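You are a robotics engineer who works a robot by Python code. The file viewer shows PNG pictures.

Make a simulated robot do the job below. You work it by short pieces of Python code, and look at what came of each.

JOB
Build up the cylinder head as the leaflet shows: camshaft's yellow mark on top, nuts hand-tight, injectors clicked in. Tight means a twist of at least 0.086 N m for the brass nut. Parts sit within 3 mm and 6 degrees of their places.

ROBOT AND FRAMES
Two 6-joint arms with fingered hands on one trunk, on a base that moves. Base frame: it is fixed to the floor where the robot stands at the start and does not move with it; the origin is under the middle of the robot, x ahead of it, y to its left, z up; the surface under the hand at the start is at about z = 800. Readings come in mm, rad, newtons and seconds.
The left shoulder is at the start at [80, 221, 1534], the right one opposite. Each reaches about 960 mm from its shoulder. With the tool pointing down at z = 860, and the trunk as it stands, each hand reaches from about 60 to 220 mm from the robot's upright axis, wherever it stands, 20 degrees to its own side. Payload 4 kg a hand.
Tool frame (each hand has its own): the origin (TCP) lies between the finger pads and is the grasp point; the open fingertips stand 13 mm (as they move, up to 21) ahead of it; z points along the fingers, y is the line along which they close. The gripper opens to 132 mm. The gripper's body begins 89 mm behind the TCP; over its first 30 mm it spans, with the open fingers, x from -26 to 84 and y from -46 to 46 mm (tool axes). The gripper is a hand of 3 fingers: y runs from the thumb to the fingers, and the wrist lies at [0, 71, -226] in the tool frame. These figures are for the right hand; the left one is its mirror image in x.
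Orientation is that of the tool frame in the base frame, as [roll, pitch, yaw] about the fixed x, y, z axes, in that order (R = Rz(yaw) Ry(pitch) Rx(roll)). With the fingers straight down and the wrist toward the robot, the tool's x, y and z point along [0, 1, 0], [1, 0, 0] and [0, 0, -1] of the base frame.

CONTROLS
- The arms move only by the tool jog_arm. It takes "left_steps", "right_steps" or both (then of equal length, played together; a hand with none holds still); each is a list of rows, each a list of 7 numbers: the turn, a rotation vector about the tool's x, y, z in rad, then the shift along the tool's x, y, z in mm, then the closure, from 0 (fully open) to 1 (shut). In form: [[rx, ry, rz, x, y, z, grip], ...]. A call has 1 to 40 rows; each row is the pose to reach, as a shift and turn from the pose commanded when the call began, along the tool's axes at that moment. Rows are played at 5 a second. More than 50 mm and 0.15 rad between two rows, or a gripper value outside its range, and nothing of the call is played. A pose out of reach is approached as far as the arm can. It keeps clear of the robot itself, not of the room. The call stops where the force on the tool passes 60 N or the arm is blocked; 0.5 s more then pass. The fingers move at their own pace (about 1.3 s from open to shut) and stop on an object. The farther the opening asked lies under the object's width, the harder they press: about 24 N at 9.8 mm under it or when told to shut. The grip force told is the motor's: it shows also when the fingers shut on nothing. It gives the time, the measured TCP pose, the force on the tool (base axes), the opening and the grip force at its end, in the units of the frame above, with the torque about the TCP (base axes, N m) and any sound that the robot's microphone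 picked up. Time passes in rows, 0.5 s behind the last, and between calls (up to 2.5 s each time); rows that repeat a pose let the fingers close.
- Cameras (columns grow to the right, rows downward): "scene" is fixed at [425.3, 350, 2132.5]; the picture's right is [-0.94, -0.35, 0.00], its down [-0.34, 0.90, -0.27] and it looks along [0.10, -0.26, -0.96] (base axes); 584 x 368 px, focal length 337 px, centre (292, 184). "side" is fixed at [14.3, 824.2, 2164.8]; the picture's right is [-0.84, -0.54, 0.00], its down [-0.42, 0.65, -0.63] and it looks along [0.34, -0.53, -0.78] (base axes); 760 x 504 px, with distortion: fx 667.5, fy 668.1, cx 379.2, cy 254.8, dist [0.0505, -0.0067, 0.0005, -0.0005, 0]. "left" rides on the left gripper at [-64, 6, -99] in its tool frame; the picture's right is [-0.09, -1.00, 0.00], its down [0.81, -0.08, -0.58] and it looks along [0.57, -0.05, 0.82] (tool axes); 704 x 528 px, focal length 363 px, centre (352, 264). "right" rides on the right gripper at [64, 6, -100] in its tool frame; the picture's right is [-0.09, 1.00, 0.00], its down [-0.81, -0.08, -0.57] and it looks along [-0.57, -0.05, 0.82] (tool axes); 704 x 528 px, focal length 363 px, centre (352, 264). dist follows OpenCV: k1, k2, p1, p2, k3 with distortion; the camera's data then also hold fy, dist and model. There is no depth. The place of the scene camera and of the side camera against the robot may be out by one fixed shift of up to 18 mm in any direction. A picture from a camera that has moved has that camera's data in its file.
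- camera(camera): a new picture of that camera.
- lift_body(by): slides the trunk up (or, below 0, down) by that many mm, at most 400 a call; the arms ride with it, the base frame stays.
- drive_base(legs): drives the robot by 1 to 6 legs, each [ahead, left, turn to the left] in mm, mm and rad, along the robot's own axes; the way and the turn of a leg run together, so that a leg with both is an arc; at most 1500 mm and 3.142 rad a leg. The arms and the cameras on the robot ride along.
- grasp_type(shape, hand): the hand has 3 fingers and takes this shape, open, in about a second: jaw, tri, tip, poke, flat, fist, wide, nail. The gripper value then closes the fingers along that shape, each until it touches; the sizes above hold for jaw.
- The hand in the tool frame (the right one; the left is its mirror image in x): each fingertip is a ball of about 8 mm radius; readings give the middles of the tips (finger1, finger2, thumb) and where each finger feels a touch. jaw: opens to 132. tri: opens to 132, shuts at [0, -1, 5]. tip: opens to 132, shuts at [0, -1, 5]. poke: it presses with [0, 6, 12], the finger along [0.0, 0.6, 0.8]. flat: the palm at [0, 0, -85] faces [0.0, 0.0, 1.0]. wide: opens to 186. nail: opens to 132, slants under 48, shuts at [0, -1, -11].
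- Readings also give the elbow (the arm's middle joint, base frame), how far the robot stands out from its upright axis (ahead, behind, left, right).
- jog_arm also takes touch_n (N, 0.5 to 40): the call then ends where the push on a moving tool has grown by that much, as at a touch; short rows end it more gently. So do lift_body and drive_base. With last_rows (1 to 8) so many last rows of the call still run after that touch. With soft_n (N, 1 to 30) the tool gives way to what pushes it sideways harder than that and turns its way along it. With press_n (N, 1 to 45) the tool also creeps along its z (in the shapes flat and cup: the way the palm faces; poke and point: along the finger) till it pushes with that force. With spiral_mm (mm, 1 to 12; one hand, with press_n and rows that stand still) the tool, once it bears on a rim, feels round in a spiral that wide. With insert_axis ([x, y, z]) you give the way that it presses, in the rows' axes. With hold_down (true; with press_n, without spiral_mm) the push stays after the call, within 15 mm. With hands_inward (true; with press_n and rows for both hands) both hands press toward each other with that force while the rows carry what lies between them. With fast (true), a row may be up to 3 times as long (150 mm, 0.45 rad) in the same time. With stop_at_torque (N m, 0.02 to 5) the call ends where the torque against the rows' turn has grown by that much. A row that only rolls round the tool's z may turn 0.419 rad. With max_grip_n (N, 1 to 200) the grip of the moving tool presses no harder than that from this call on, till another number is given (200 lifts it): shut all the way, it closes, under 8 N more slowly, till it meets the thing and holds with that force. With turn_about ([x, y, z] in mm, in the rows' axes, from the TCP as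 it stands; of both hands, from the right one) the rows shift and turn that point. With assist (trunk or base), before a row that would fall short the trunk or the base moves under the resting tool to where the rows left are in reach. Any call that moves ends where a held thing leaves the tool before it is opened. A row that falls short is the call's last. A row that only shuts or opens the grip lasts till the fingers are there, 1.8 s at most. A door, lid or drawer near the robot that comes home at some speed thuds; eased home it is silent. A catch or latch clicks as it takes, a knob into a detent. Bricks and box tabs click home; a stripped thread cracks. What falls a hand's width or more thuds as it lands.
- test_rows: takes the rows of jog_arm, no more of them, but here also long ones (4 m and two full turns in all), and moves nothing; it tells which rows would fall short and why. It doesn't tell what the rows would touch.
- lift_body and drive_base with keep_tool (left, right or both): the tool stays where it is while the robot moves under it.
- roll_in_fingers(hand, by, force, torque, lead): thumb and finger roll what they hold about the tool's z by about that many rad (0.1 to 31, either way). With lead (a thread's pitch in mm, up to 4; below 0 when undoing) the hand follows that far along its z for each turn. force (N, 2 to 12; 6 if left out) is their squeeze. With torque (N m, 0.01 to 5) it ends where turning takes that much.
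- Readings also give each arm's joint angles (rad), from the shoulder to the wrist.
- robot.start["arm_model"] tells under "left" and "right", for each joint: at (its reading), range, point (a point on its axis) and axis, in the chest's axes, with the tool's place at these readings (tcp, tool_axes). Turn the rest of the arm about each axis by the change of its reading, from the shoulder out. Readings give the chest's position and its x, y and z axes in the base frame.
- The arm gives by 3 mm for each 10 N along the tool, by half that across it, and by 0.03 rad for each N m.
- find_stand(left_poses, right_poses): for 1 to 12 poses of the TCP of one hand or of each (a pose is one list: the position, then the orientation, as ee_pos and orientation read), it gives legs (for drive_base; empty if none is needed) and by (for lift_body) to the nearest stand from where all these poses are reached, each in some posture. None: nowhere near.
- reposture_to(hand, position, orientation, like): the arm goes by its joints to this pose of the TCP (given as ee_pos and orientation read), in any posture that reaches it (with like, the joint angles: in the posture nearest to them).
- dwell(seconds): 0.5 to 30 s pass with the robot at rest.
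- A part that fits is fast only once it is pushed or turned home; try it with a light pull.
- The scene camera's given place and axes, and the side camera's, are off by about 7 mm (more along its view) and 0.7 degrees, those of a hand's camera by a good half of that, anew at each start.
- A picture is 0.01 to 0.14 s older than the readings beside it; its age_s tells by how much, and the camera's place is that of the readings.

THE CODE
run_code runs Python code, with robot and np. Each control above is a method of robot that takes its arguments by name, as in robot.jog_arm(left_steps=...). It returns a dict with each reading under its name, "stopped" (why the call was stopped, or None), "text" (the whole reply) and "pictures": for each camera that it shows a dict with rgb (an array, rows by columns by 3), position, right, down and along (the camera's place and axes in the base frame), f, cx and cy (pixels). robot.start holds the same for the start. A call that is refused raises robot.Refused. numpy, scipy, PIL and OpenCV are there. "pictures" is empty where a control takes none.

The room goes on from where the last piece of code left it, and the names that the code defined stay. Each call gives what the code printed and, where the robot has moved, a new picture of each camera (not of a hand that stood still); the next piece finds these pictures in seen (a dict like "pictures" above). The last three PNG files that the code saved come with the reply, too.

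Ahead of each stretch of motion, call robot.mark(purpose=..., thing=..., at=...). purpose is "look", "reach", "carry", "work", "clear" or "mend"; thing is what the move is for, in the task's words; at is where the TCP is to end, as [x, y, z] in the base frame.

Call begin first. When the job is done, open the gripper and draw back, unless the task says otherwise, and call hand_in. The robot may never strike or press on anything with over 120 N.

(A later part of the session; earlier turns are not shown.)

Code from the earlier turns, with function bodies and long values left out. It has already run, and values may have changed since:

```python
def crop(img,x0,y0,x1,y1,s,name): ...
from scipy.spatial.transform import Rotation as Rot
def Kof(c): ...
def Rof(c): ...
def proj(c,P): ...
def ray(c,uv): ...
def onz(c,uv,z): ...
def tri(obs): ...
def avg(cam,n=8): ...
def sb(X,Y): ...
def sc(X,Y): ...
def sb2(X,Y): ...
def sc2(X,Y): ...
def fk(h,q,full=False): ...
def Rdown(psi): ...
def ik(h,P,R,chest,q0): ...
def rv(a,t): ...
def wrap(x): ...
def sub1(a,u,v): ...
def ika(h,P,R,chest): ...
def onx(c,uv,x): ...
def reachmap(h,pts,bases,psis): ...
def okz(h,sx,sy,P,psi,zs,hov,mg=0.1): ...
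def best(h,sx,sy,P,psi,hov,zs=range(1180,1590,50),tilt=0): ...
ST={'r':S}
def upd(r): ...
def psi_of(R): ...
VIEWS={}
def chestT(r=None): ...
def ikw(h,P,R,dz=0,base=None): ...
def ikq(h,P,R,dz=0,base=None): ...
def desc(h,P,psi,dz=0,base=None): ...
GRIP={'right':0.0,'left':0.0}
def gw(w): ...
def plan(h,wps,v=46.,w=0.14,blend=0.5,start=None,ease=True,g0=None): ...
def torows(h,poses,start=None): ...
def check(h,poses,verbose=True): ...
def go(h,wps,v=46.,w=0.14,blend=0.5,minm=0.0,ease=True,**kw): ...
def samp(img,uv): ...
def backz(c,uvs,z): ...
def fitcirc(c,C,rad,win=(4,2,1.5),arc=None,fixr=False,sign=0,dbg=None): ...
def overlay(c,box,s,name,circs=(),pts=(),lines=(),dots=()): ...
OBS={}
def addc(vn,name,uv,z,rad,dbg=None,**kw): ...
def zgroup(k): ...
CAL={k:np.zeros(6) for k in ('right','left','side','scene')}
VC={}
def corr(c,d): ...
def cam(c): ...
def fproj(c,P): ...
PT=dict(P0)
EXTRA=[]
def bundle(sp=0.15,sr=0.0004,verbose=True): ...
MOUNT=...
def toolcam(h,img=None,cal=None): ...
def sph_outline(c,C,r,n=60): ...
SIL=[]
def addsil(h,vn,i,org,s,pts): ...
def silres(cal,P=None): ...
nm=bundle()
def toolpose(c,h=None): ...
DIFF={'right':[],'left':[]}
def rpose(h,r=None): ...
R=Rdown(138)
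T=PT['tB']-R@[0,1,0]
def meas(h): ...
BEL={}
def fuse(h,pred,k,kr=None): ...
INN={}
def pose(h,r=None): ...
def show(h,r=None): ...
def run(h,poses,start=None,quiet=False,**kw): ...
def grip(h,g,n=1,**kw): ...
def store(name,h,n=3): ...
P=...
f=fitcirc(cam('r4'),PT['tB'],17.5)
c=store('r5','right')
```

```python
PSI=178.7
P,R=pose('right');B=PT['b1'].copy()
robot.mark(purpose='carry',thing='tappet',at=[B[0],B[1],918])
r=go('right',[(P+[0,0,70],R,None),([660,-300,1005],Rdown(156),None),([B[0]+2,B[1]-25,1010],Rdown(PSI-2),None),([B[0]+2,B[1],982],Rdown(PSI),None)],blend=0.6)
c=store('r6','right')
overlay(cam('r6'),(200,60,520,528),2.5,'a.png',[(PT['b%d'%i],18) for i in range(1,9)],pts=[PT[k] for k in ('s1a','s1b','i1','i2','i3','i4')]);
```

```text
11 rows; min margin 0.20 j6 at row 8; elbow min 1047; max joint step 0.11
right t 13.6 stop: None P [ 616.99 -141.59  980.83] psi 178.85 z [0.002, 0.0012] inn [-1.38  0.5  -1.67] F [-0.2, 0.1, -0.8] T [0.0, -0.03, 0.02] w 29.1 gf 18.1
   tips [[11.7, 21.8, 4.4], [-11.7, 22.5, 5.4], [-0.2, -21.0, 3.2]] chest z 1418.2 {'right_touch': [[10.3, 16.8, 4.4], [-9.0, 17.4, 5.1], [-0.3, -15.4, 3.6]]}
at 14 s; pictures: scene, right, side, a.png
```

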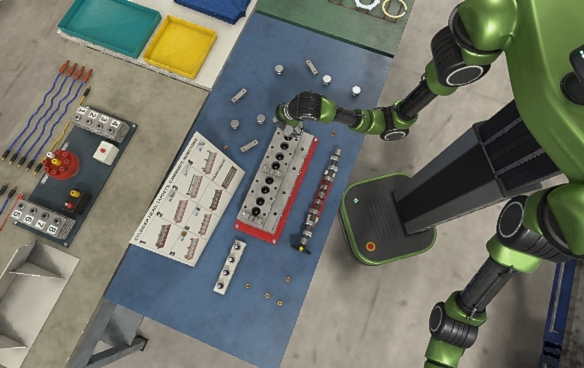

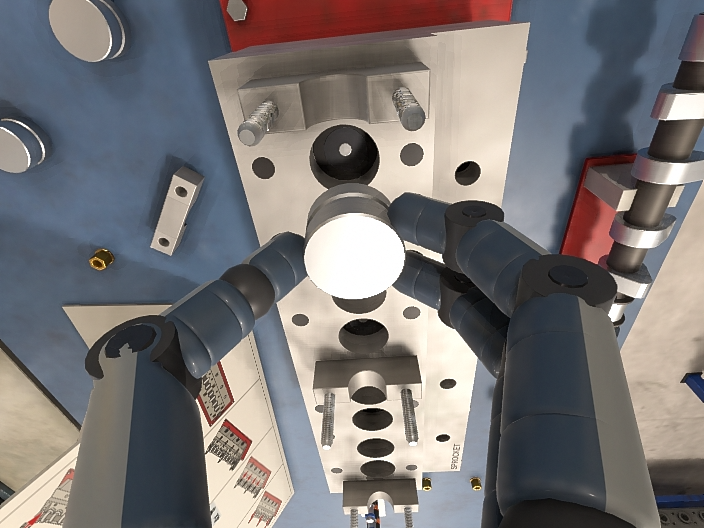

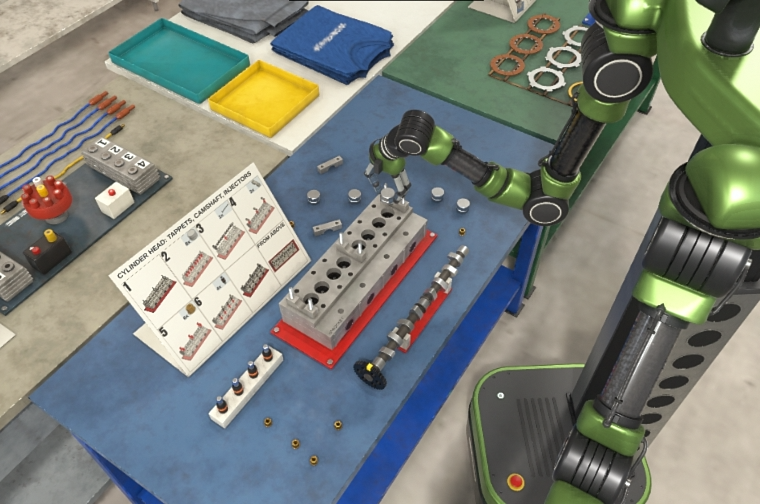

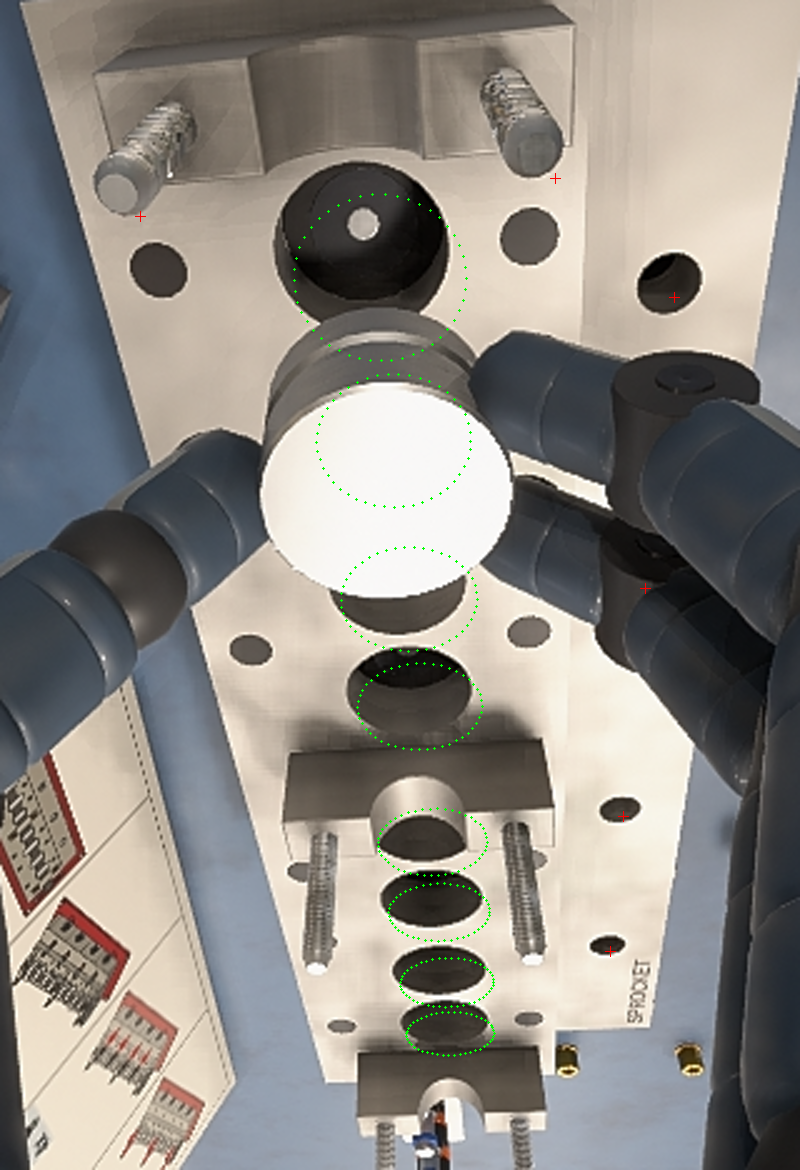

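```python
def addc(vn,name,uv,z,rad,dbg=None,**kw):
    c=cam(vn);f=fitcirc(c,onz(c,uv,z),rad,dbg=dbg,**kw)
    if f is None: print(vn,name,'fail');return
    OBS.setdefault(name,{})[vn]=proj(c,f[0])[0];print(vn,name,f[0],'r %.2f res %.2f n %d'%f[1:]);return f
def a6(X,Y): return (200+X/2.5,60+Y/2.5)
d=[]
for n,uv,z,rad in [('b1',a6(362,247),900,18),('b4',a6(409,692),900,18),('b6',a6(431,900),900,18),('b7',a6(439,971),900,18),('b8',a6(445,1023),900,18),
  ('i1',a6(669,283),880,7),('i3',a6(620,810),880,7),('i4',a6(607,945),880,7),('h1a',a6(159,270),900,6),('h1b',a6(529,236),900,6),('h3a',a6(251,650),900,6),('h3b',a6(529,632),900,6),('h6a',a6(342,1026),900,6),('h6b',a6(529,1019),900,6),
  ('cap3b',(181,191),818,4.4),('cap3a',(164,241),818,4.4),('tG',(80,28),825,17.5),('tH',(5,146),825,17.5)]:
    addc('r6',n,uv,z,rad,dbg=d,win=(2,1.5,1))
OBS['s1a']['r6']=np.array(a6(116,193));OBS['s1b']['r6']=np.array(a6(534,157))
OBS['s2a']={'r6':np.array(a6(316,968)),'side':np.array(sb2(403,318))};OBS['s2b']={'r6':np.array(a6(533,958)),'side':np.array(sb2(498,369))}
OBS['s3a']={'side':np.array(sb2(151,594))};OBS['s3b']={'side':np.array(sb2(247,645))}
for k,(a,b) in dict(h1a=((569,180),(479,232)),h1b=((694,241),(604,277)),h2a=((498,258),(436,330)),h2b=((624,321),(562,377)),h3a=((447,315),(404,399)),h3b=((574,380),(531,447)),h4a=((323,452),(330,567)),h4b=((452,521),(458,617)),h5a=((267,513),(297,639)),h5b=((398,584),(428,691)),h6a=((183,605),(247,748)),h6b=((315,680),(381,800))).items():
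    OBS.setdefault(k,{})['side']=np.array(sb2(*a));OBS[k]['scene']=np.array(sc2(*b))
OBS['boltFR']={'r6':np.array([237.,9.])}
overlay(cam('r6'),(200,60,520,528),2.5,'a.png',d)
nm=bundle(sp=0.55,sr=0.0014)
for k in nm: print(k,PT[k])
```

```text
r6 b1 [ 619.18 -147.93  900.  ] r 18.14 res 0.12 n 64
r6 b4 [621.59 -17.99 900.  ] r 17.98 res 0.13 n 55
r6 b6 [623.58  86.59 900.  ] r 17.78 res 0.15 n 72
r6 b7 [624.39 134.69 900.  ] r 17.71 res 0.14 n 72
r6 b8 [625.16 174.68 900.  ] r 17.74 res 0.13 n 54
r6 i1 [ 549.55 -125.57  880.  ] r 7.42 res 0.12 n 72
r6 i3 [553.69  70.47 880.  ] r 7.21 res 0.13 n 72
r6 i4 [555.5  159.52 880.  ] r 7.16 res 0.12 n 72
r6 h1a [ 662.05 -148.79  900.  ] r 5.96 res 0.12 n 72
r6 h1b [ 584.46 -147.24  900.  ] r 6.00 res 0.11 n 72
r6 h3a [663.87 -39.23 900.  ] r 5.93 res 0.14 n 72
r6 h3b [586.65 -37.51 900.  ] r 5.93 res 0.13 n 72
r6 h6a [667.59 173.43 900.  ] r 5.78 res 0.16 n 72
r6 h6b [590.77 175.37 900.  ] r 5.77 res 0.15 n 72
r6 cap3b [ 755.49 -109.78  818.  ] r 4.46 res 0.10 n 72
r6 cap3a [788.08 -66.57 818.  ] r 4.39 res 0.11 n 72
r6 tG [ 771.92 -220.67  825.  ] r 17.52 res 0.09 n 54
r6 tH [ 867.02 -158.49  825.  ] r 17.90 res 0.07 n 21
right [ 1.24 -3.18 -5.79] [0.0001, -0.0026, 0.0006] sd [0.42 0.34 0.53]
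left [-0. -0.  0.] [0.0, -0.0, 0.0] sd [3. 3. 3.]
side [-3.24  3.7   2.26] [-0.0013, 0.0018, 0.0116] sd [4.13 4.3  5.58]
scene [ 0.34  3.6  -3.67] [-0.0041, 0.006, -0.0022] sd [4.56 4.48 4.35]
r1 n 4 rms 0.05 worst tA 0.09 (array([0.14, 0.2 , 0.01]), [-0.0003, 0.0002, 0.0002])
r2 n 7 rms 0.08 worst tH 0.15 (array([-0.02, -0.28,  0.39]), [0.0011, -0.0005, 0.0004])
r3 n 5 rms 0.10 worst cap2a 0.20 (array([-0.03, -0.32, -0.14]), [0.0003, -0.0, -0.0004])
r4 n 1 rms 0.04 worst tB 0.05 (array([-0.03,  0.58,  0.01]), [-0.0004, -0.0, -0.0])
r6 n 23 rms 0.05 worst tG 0.13 (array([ 0.34,  0.11, -0.09]), [-0.0008, 0.0005, 0.0003])
scene n 54 rms 0.19 worst b1 0.63 
side n 58 rms 0.17 worst cap2b 0.60 
{'bolt': (816.8, 2.6), 'bore': (903.8, 0.9), 'cap': (820.7, 1.0), 'ih': (886.0, 1.0), 'inj': (878.0, 2.4), 'lfBL': (819.0, 4.1), 'lfBR': (806.1, 4.5), 'lfTL': (1066.9, 3.2), 'lfTR': (1061.2, 3.6), 'nut': (812.2, 2.8), 'stud': (963.9, 0.9), 'tap': (827.6, 0.9)} cost 37.78375808241914
tA [ 786.24 -473.44  827.62]
tB [ 694.61 -437.8   827.62]
cap1a [ 674.8  -554.06  820.72]
cap1b [ 633.04 -519.89  820.72]
tE [ 578.64 -347.69  827.62]
tG [ 770.16 -219.57  827.62]
tH [ 864.69 -158.03  827.62]
cap2a [ 913.06 -265.31  820.72]
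cap2b [ 892.17 -315.38  820.72]
tC [ 570.39 -499.49  827.62]
tD [ 432.06 -492.74  827.62]
tF [ 499.42 -347.68  827.62]
cap3a [786.87 -66.6  820.72]
cap3b [ 754.26 -109.62  820.72]
nutR [ 461.26 -272.05  812.17]
nutL [860.72 -49.81 812.17]
nut1 [561.67 431.13 812.17]
b1 [ 618.91 -148.38  903.8 ]
b2 [ 619.57 -108.19  903.8 ]
b3 [620.63 -60.28 903.8 ]
b4 [621.53 -20.3  903.8 ]
b5 [622.91  43.57 903.8 ]
b6 [623.74  83.64 903.8 ]
b7 [624.59 131.46 903.8 ]
b8 [625.53 171.42 903.8 ]
i1 [ 551.24 -127.01  885.96]
i2 [553.3  -39.09 885.96]
i3 [555.3   65.03 885.96]
i4 [557.09 152.84 885.96]
s1a [ 646.05 -180.71  963.89]
s1b [ 591.53 -179.06  963.89]
boltFL [686.83 240.42 816.81]
boltNL [529.45 244.04 816.81]
boltNR [ 519.95 -213.87  816.81]
inj1 [647.08 316.15 877.97]
inj2 [648.92 365.79 877.97]
inj3 [650.14 414.94 877.97]
inj4 [650.97 465.11 877.97]
lfTL [ 931.74  427.7  1066.95]
lfTR [ 899.02    6.31 1061.16]
lfBR [745.25  21.68 806.09]
lfBL [777.28 440.39 819.03]
h1a [ 660.93 -149.32  903.8 ]
h1b [ 584.91 -147.72  903.8 ]
h3a [663.1  -41.33 903.8 ]
h3b [587.17 -39.62 903.8 ]
h6a [667.58 170.52 903.8 ]
h6b [591.48 172.21 903.8 ]
s2a [649.75  13.05 963.89]
s2b [595.01  14.29 963.89]
s3a [652.18 204.7  963.89]
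s3b [600.04 204.37 963.89]
h2a [662.35 -85.91 903.8 ]
h2b [586.58 -84.4  903.8 ]
h4a [665.24  62.51 903.8 ]
h4b [589.75  64.07 903.8 ]
h5a [666.49 106.44 903.8 ]
h5b [590.33 107.92 903.8 ]
boltFR [ 677.42 -218.69  816.81]
at 14 s; pictures: a.png
```

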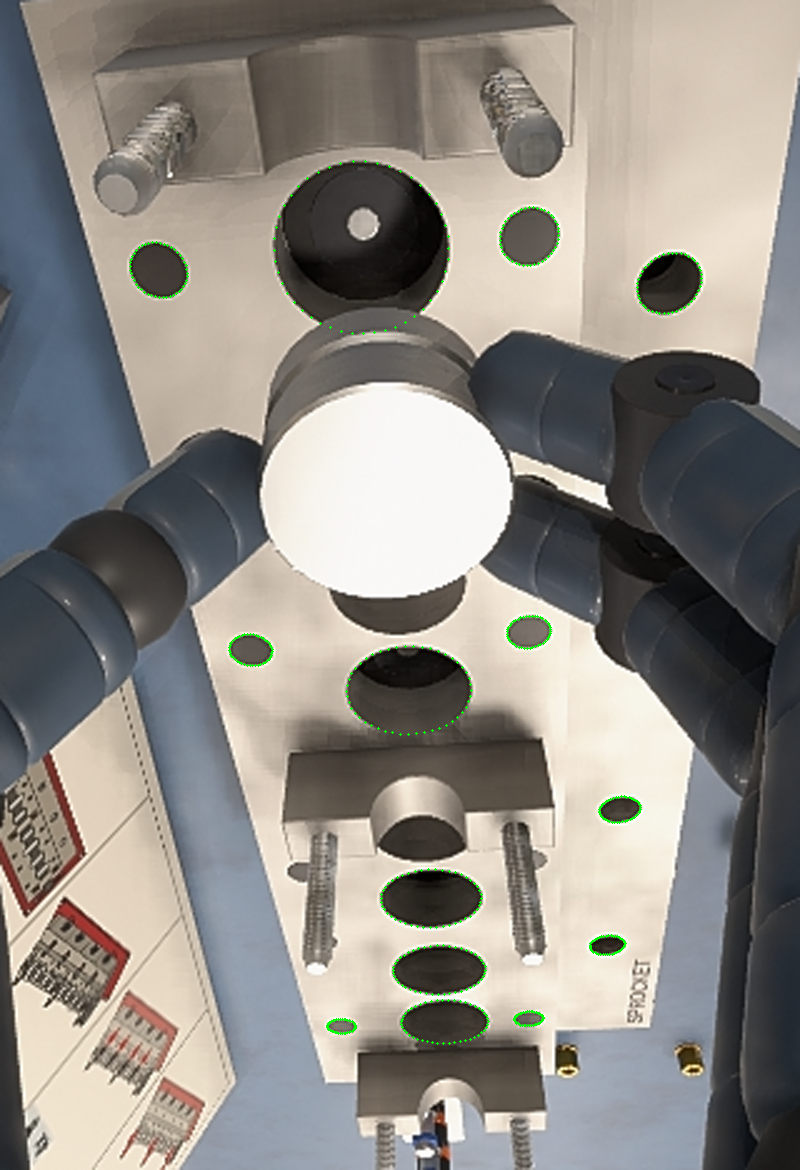

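```python
c=cam('r6')
HA=np.arctan2(PT['b8'][1]-PT['b1'][1],PT['b8'][0]-PT['b1'][0]);HC=np.mean([PT['b%d'%i] for i in range(1,9)],0)
eL=np.array([np.cos(HA),np.sin(HA),0]);eC=np.array([np.sin(HA),-np.cos(HA),0])
def toH(P): d=np.array(P)-HC;return np.array([d@eC,d@eL,d[2]])
def frH(a,b,z): return HC+a*eC+b*eL+[0,0,z]
print(np.degrees(HA),HC)
for k in ['b%d'%i for i in range(1,9)]+['s1a','s1b','s2a','s2b','s3a','s3b','i1','i2','i3','i4']: print(k,toH(PT[k]))
def onL(c,uv,L):
    r=ray(c,uv);t=(L-(c['position']-HC)@eL)/(r@eL);return c['position']+r*t
pb=[toH(onz(c,a6(*p),HC[2])) for p in [(289,753),(543,738)]];print('mid ped base',pb)
Lf=np.mean([p[1] for p in pb]);pt=[toH(onL(c,a6(*p),Lf)) for p in [(283,821),(554,808),(419,776),(372,818),(466,813)]];print('mid ped top, saddle',pt)
zt=HC[2]+np.mean([p[2] for p in pt[:2]])
print('right ped top',[toH(onz(c,a6(*p),zt)) for p in [(95,72),(573,25),(112,188),(575,145),(247,57),(417,40),(262,172),(424,158)]])
print('mid ped far',[toH(onz(c,a6(*p),zt)) for p in [(292,857),(553,846)]])
def inhand(vn,rad,z0=-2.,c0=(0,2)):
    c=cam(vn);P,R=VIEWS[vn]['pose'];C=P+R@[c0[0],c0[1],z0]
    for i in range(3):
        f=fitcirc(c,C,rad,win=(3,2,1.5) if i==0 else (1.5,),arc=None)
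        C=c['position']+(f[0]-c['position'])*rad/f[1]
    return R.T@(C-P),f[2:]
for vn in ('r2','r3','r4'):
    print(vn,fitcirc(cam(vn),PT['tB'],17.4))
print(fitcirc(c,PT['b1'],18),fitcirc(c,PT['b4'],18),fitcirc(c,PT['tG'],17.4))
print(inhand('r5',17.3),inhand('r6',17.3))
```

```text
88.81376549406883 [622.18  11.62 903.8 ]
b1 [   0.04 -160.04   -0.  ]
b2 [  -0.12 -119.83   -0.  ]
b3 [ -0.06 -71.91  -0.  ]
b4 [  0.02 -31.92  -0.  ]
b5 [ 0.07 31.96 -0.  ]
b6 [ 0.07 72.04 -0.  ]
b7 [ -0.07 119.87  -0.  ]
b8 [  0.04 159.84  -0.  ]
s1a [  27.85 -191.79   60.09]
s1b [ -26.69 -191.28   60.09]
s2a [27.54  2.01 60.09]
s2b [-27.22   2.11  60.09]
s3a [ 26.   193.67  60.09]
s3b [-26.12 192.25  60.09]
i1 [ -68.05 -140.06  -17.84]
i2 [-67.81 -52.12 -17.84]
i3 [-67.96  52.02 -17.84]
i4 [-68.   139.85 -17.84]
mid ped base [array([38.  , -9.11,  0.  ]), array([-38.11,  -9.03,   0.  ])]
mid ped top, saddle [array([37.63, -9.07, 23.93]), array([-37.61,  -9.07,  24.58]), array([-0.9 , -9.07, 11.22]), array([12.6 , -9.07, 24.56]), array([-13.47,  -9.07,  24.62])]
right ped top [array([  37.56, -201.27,   24.25]), array([ -37.42, -200.89,   24.25]), array([  39.6 , -183.44,   24.25]), array([ -38.25, -183.17,   24.25]), array([  13.24, -201.15,   24.25]), array([ -13.43, -201.06,   24.25]), array([  13.84, -183.68,   24.25]), array([ -13.35, -183.42,   24.25])]
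mid ped far [array([37.54,  7.39, 24.25]), array([-37.67,   8.76,  24.25])]
r2 (array([ 694.64, -437.79,  827.62]), np.float64(17.239226214407527), 0.23122872948807144, 72)
r3 (array([ 694.6 , -437.78,  827.62]), np.float64(17.258849486414103), 0.14413967636533342, 67)
r4 (array([ 694.59, -437.8 ,  827.62]), np.float64(17.268156217710242), 0.1530324346054454, 61)
(array([ 618.92, -148.42,  903.8 ]), np.float64(17.787790487039576), 0.11202500533687744, 64) (array([621.53, -20.35, 903.8 ]), np.float64(17.729030516786576), 0.13279150960048697, 55) (array([ 770.1 , -219.56,  827.62]), np.float64(17.339222513819024), 0.09292353619633602, 54)
(array([ 0.36,  1.57, -2.71]), (0.22924129270459354, 58)) (array([-1.31,  2.09, -1.24]), (0.3465560610826144, 66))
at 14 s; pictures: none, as the robot has not moved
```

```python
PSI=np.degrees(HA)+90
BL=[-160,-120,-72,-32,32,72,120,160]
DECK=HC[2]
INH=np.array([0.2,1.7,0])
def boreT(i,psi,z,off=np.zeros(3)): return frH(0,BL[i],z)-Rdown(psi)@INH+off
def headoff(vn,feats=None,maxd=130,verbose=True,empty=()):
    c=cam(vn);P=VIEWS[vn]['pose'][0];out=[]
    L=[(k,PT[k],5.9) for k in PT if k[0]=='h' and k[1].isdigit()]+[('i%d'%(j+1),frH(-68,l,-17.85),7.2) for j,l in enumerate((-140,-52,52,140))]+[('b%d'%(j+1),frH(0,BL[j],0),17.78) for j in empty]
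    for k,C,rad in L:
        if np.linalg.norm((C-P)[:2])>maxd: continue
        uv=proj(c,C)[0]
        if not(10<uv[0]<694 and 10<uv[1]<518): continue
        f=fitcirc(c,C,rad,win=(3,1.5,1),sign=1)
        if f is None or abs(f[1]-rad)>0.35 or f[2]>0.25 or f[3]<30: continue
        out.append((f[0]-C)[:2])
        if verbose: print('   ',k,(f[0]-C)[:2],'r %.2f res %.2f n %d'%f[1:])
    return np.r_[np.median(out,0),0] if out else None
psi=PSI-10
robot.mark(purpose='carry',thing='tappet',at=boreT(0,psi,14).tolist())
r=go('right',[(boreT(0,psi,55),Rdown(psi),None),(boreT(0,psi,27),Rdown(psi),None)],v=25,w=0.1,blend=0.3)
store('r7','right');print(boreT(0,psi,27),headoff('r7',empty=range(8)),inhand('r7',17.3))
overlay(cam('r7'),(200,100,520,400),3.5,'a.png',[(frH(0,l,0),17.78) for l in BL]);
```

```text
4 rows; min margin 0.29 j6 at row 0; elbow min 1045; max joint step 0.09
right t 14.9 stop: None P [ 620.54 -148.54  931.13] psi 168.79 z [-0.0003, -0.0003] inn [-0.08 -0.16  0.92] F [0.0, -0.3, -1.1] T [0.02, 0.02, 0.03] w 27.9 gf 17.9
   tips [[11.7, 21.8, 4.4], [-12.2, 22.2, 4.9], [-0.5, -21.2, 4.3]] chest z 1418.2 {'right_touch': [[9.4, 16.7, 4.8], [-9.0, 15.5, 4.4], [0.3, -14.6, 3.8]]}
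    h1a [-0.46 -0.31] r 5.80 res 0.11 n 44
    h3a [-0.62 -1.31] r 5.81 res 0.15 n 72
    h3b [ 0.01 -1.39] r 5.86 res 0.14 n 72
    h2a [-0.69 -0.28] r 5.81 res 0.13 n 72
    i1 [ 0.48 -0.64] r 7.19 res 0.12 n 60
    b1 [ 0.1  -0.32] r 17.80 res 0.23 n 45
    b2 [-0.17 -1.01] r 17.77 res 0.12 n 37
    b3 [-0.15 -1.16] r 17.59 res 0.12 n 72
    b4 [-0.23 -1.54] r 17.60 res 0.15 n 54
[ 620.57 -148.48  930.8 ] [-0.17 -1.01  0.  ] (array([-1.28,  1.11, -0.62]), (0.14955604094701813, 64))
at 15 s; pictures: scene, right, side, a.png
```

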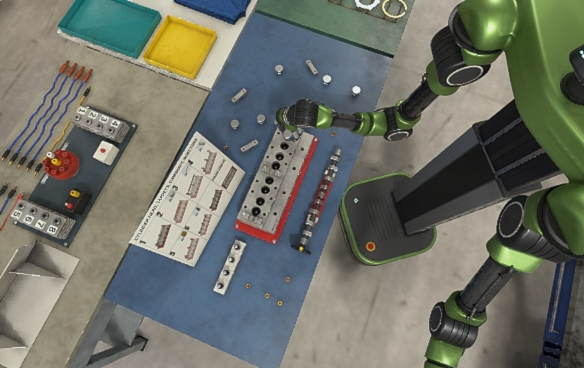

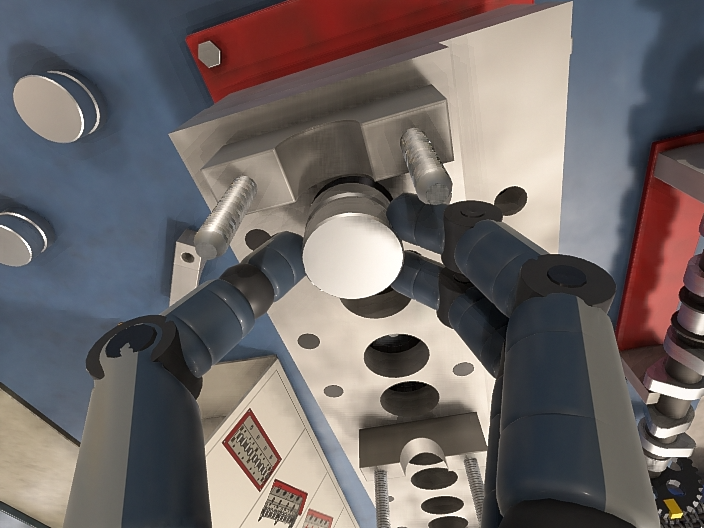

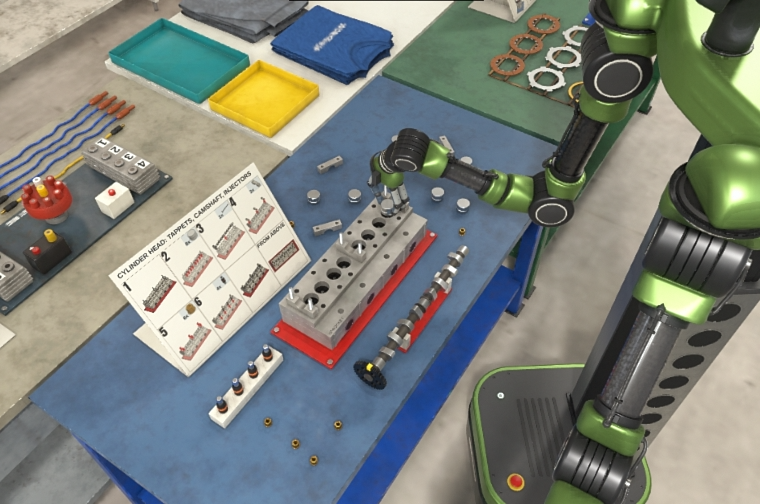

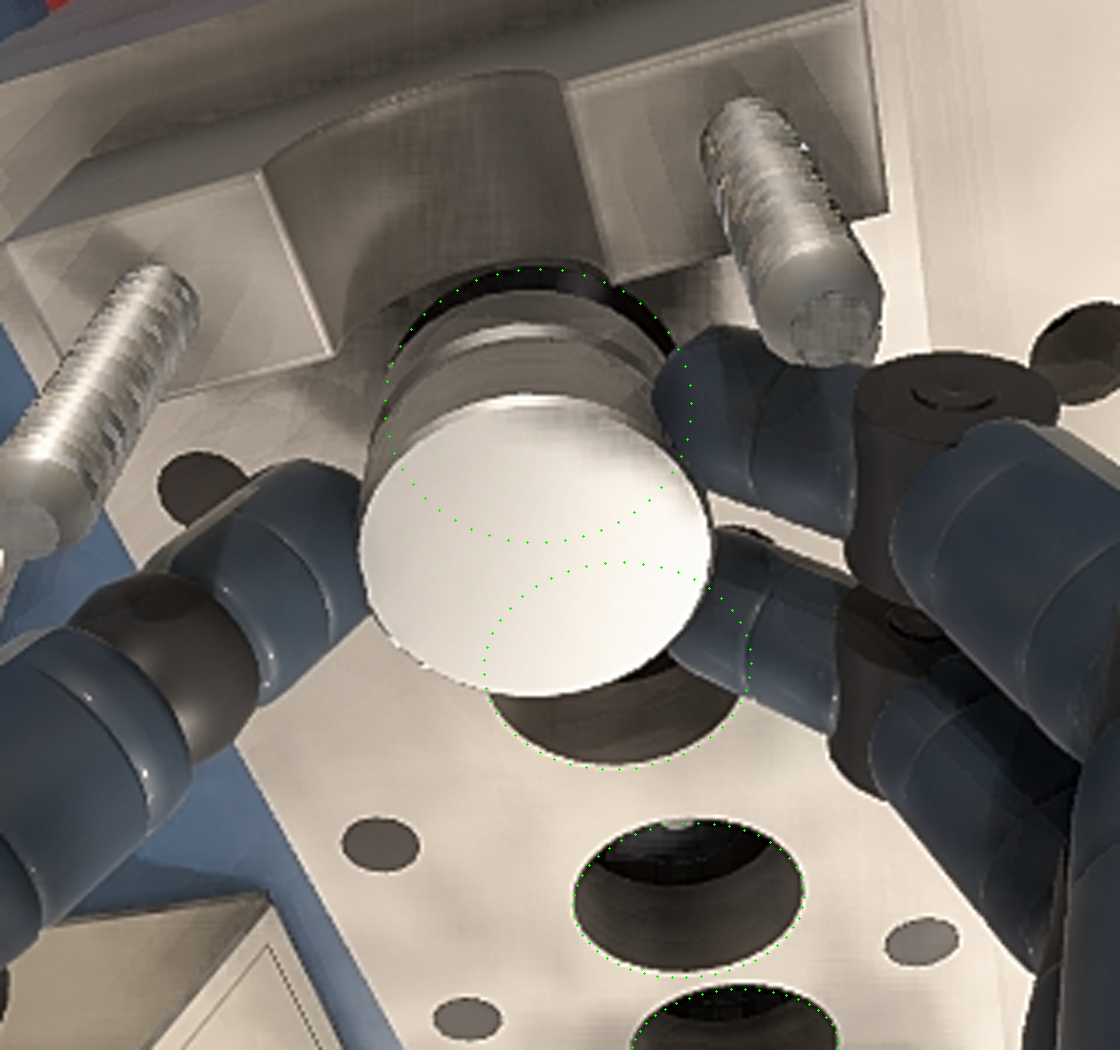

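```python
INH=np.array([0.0,1.15,0])
off=np.array([0,-0.3,0])
R=Rdown(psi)
ps=[(boreT(0,psi,z,off),R,GRIP['right']) for z in (24,21,18,15.5,13.5)]
r=run('right',ps,touch_n=4)
store('r8','right');print(boreT(0,psi,13.5,off),headoff('r8',empty=range(1,8)),inhand('r8',17.3))
crop(VIEWS['r8']['rgb'],200,100,520,400,3.5,'a.png')
```

```text
right t 16.4 stop: stopped in row 5 (right hand): the force on the tool changed by as much as was asked; the commanded pose now lies on the row's line, as far along as the tool got P [ 619.84 -148.84  924.  ] psi 168.81 z [-0.0003, -0.0] inn [-0.82  0.16  6.7 ] F [-1.1, 1.9, 0.2] T [-0.01, -0.04, 0.0] w 27.9 gf 18.1
   tips [[11.7, 21.8, 4.4], [-12.2, 22.2, 4.9], [-0.5, -21.2, 4.3]] chest z 1418.2 {'right_touch': [[9.9, 17.3, 5.5], [-9.8, 16.3, 4.7], [0.4, -16.0, 4.1]], 'stopped in row 5 (right hand)': "the force on the tool changed by as much as was asked; the commanded pose now lies on the row's line, as far along as the tool got"}
    h1a [-0.31 -0.36] r 5.83 res 0.11 n 36
    h3a [-0.43 -1.13] r 5.86 res 0.13 n 72
    h3b [ 0.13 -1.33] r 5.86 res 0.15 n 72
    h2a [-0.53 -0.26] r 5.81 res 0.14 n 72
    h2b [-0.02 -0.19] r 5.75 res 0.14 n 40
    i1 [ 0.47 -0.76] r 7.19 res 0.11 n 59
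    b2 [ 0.   -0.87] r 17.72 res 0.16 n 38
    b3 [-0.05 -1.14] r 17.62 res 0.13 n 71
    b4 [-0.12 -1.36] r 17.61 res 0.13 n 52
[ 619.99 -148.87  917.3 ] [-0.05 -0.87  0.  ] (array([-1.38,  1.07, -0.88]), (0.16660157650526905, 66))
at 16 s; pictures: scene, right, side, a.png
```

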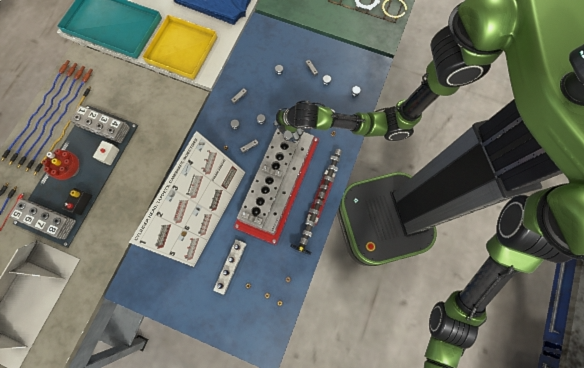

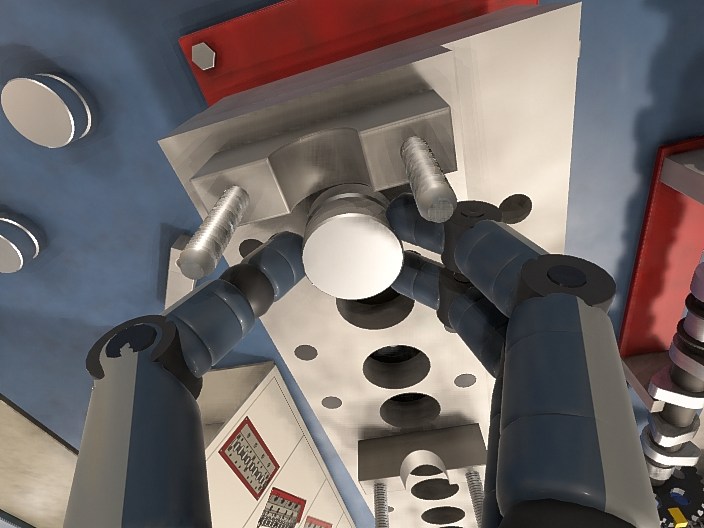

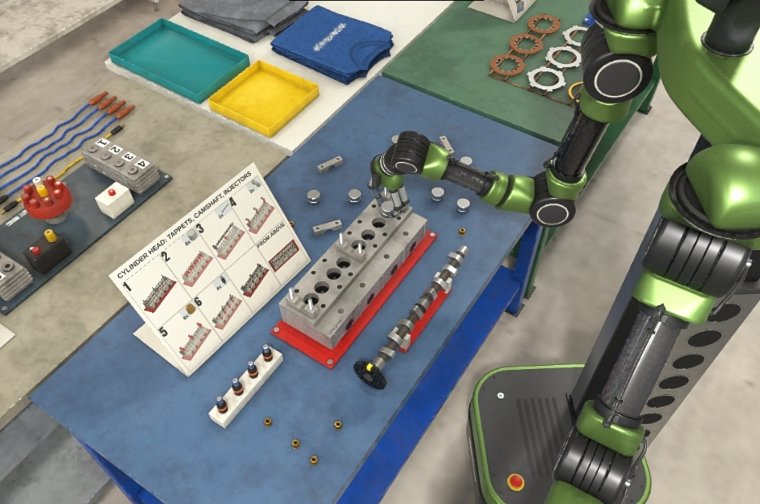

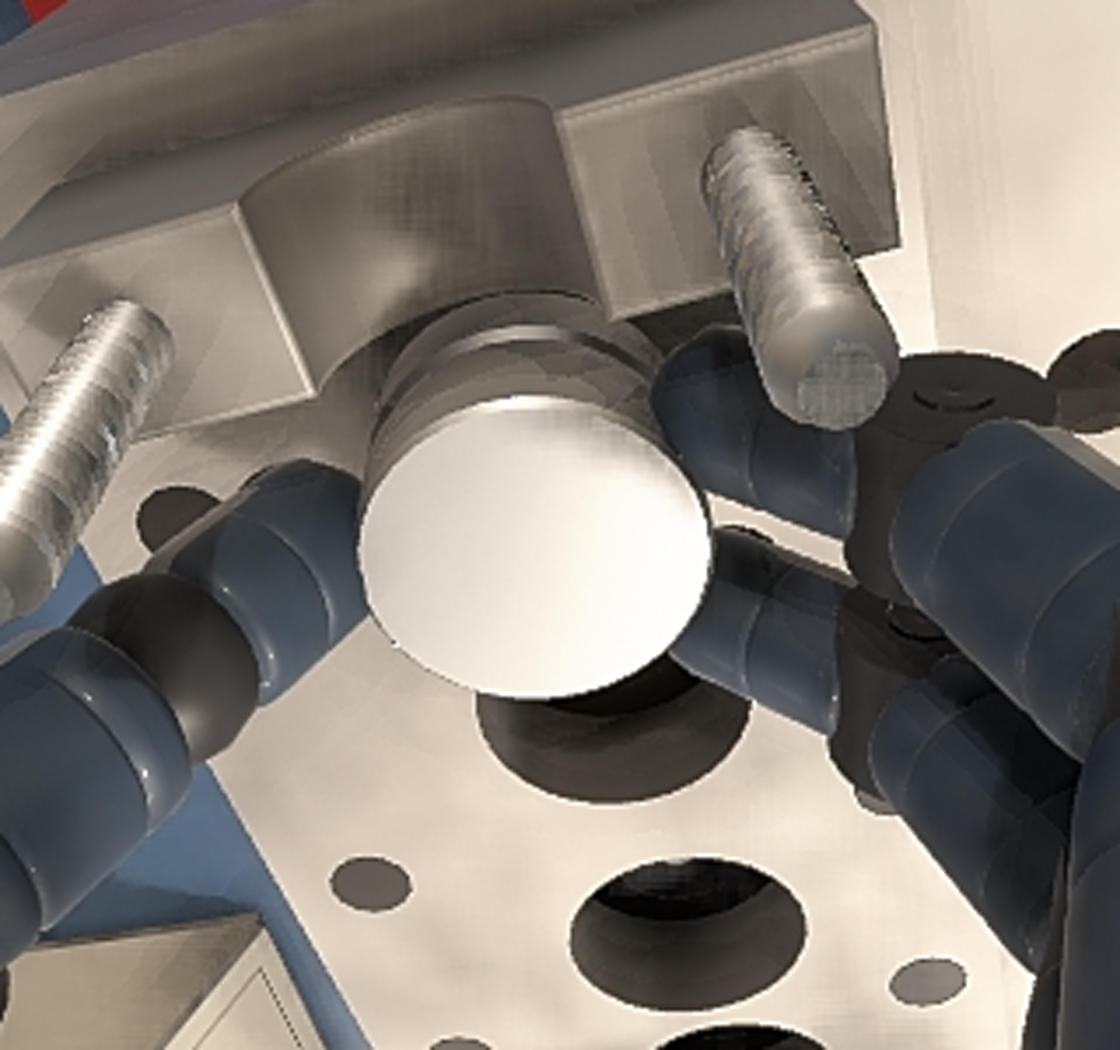

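```python
P,R=pose('right')
ps=[(P+[-0.3,0.65,-dz],R,GRIP['right']) for dz in (0.5,2.5,5,7.5)]
r=run('right',ps,touch_n=6)
store('r9','right');print(headoff('r9',empty=range(1,8)),inhand('r9',17.3))
crop(VIEWS['r9']['rgb'],200,100,520,400,3.5,'a.png')
```

```text
right t 17.6 stop: None P [ 619.41 -148.19  916.68] psi 168.81 z [-0.0004, -0.0002] inn [-0.75 -0.02  1.1 ] F [1.1, 1.1, -0.7] T [-0.03, -0.02, -0.03] w 27.9 gf 18.1
   tips [[11.7, 21.8, 4.4], [-12.2, 22.2, 4.9], [-0.3, -21.7, 4.3]] chest z 1418.2 {'right_touch': [[9.2, 15.5, 4.4], [-9.5, 16.2, 5.2], [0.1, -15.5, 4.3]]}
    h1a [-0.56 -0.25] r 5.85 res 0.13 n 40
    h3a [-0.7  -1.16] r 5.88 res 0.13 n 72
    h3b [-0.17 -1.38] r 5.86 res 0.14 n 72
    h2a [-0.82 -0.25] r 5.84 res 0.16 n 72
    h2b [-0.45 -0.22] r 5.91 res 0.15 n 42
    i1 [ 0.27 -0.74] r 7.16 res 0.12 n 60
    b2 [-0.23 -0.79] r 17.62 res 0.14 n 46
    b3 [-0.32 -1.16] r 17.60 res 0.15 n 72
    b4 [-0.39 -1.4 ] r 17.64 res 0.15 n 53
[-0.39 -0.79  0.  ] (array([-1.38,  0.94, -0.7 ]), (0.13622169631528477, 67))
at 18 s; pictures: scene, right, side, a.png
```

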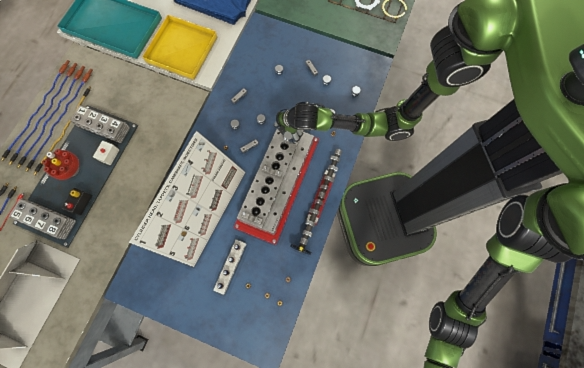

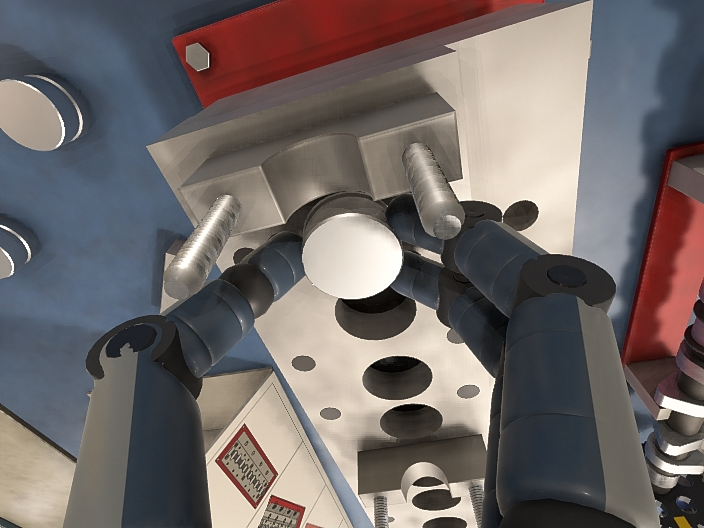

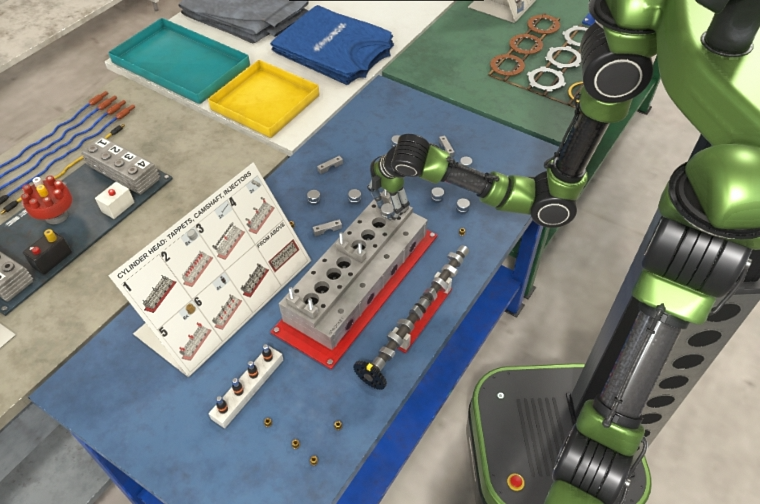

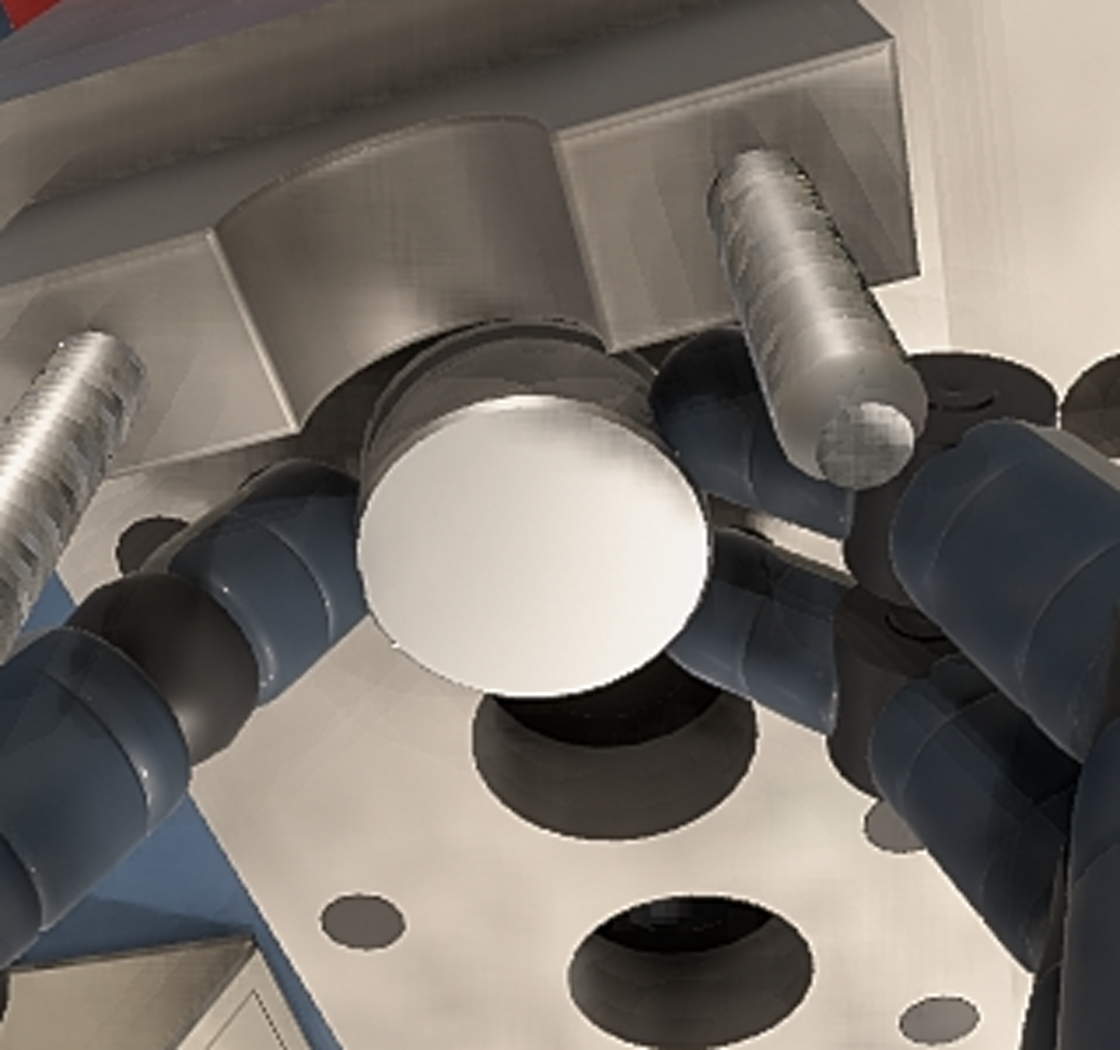

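```python
robot.mark(purpose='clear',thing='tappet',at=pose('right')[0].tolist())
r=grip('right',gw(50))
store('r10','right');print(inhand('r10',17.3,z0=12))
crop(VIEWS['r10']['rgb'],200,100,520,400,3.5,'a.png')
```

```text
right t 18.8 stop: None P [ 619.28 -148.18  916.81] psi 168.81 z [-0.0004, -0.0004] inn [-0.88  0.08  0.81] F [0.4, -0.1, -0.4] T [-0.01, -0.03, 0.0] w 49.3 gf 0.1
   tips [[12.3, 32.6, 4.5], [-12.0, 32.8, 5.0], [-0.3, -34.3, 3.7]] chest z 1418.2 {'left_mean force': [-0.08, 0.16, 0.09], 'right_mean force': [0.18, 0.2, -0.28]}
(array([-1.6,  1.3, 14.1]), (0.42065116725011675, 28))
at 19 s; pictures: scene, right, side, a.png
```

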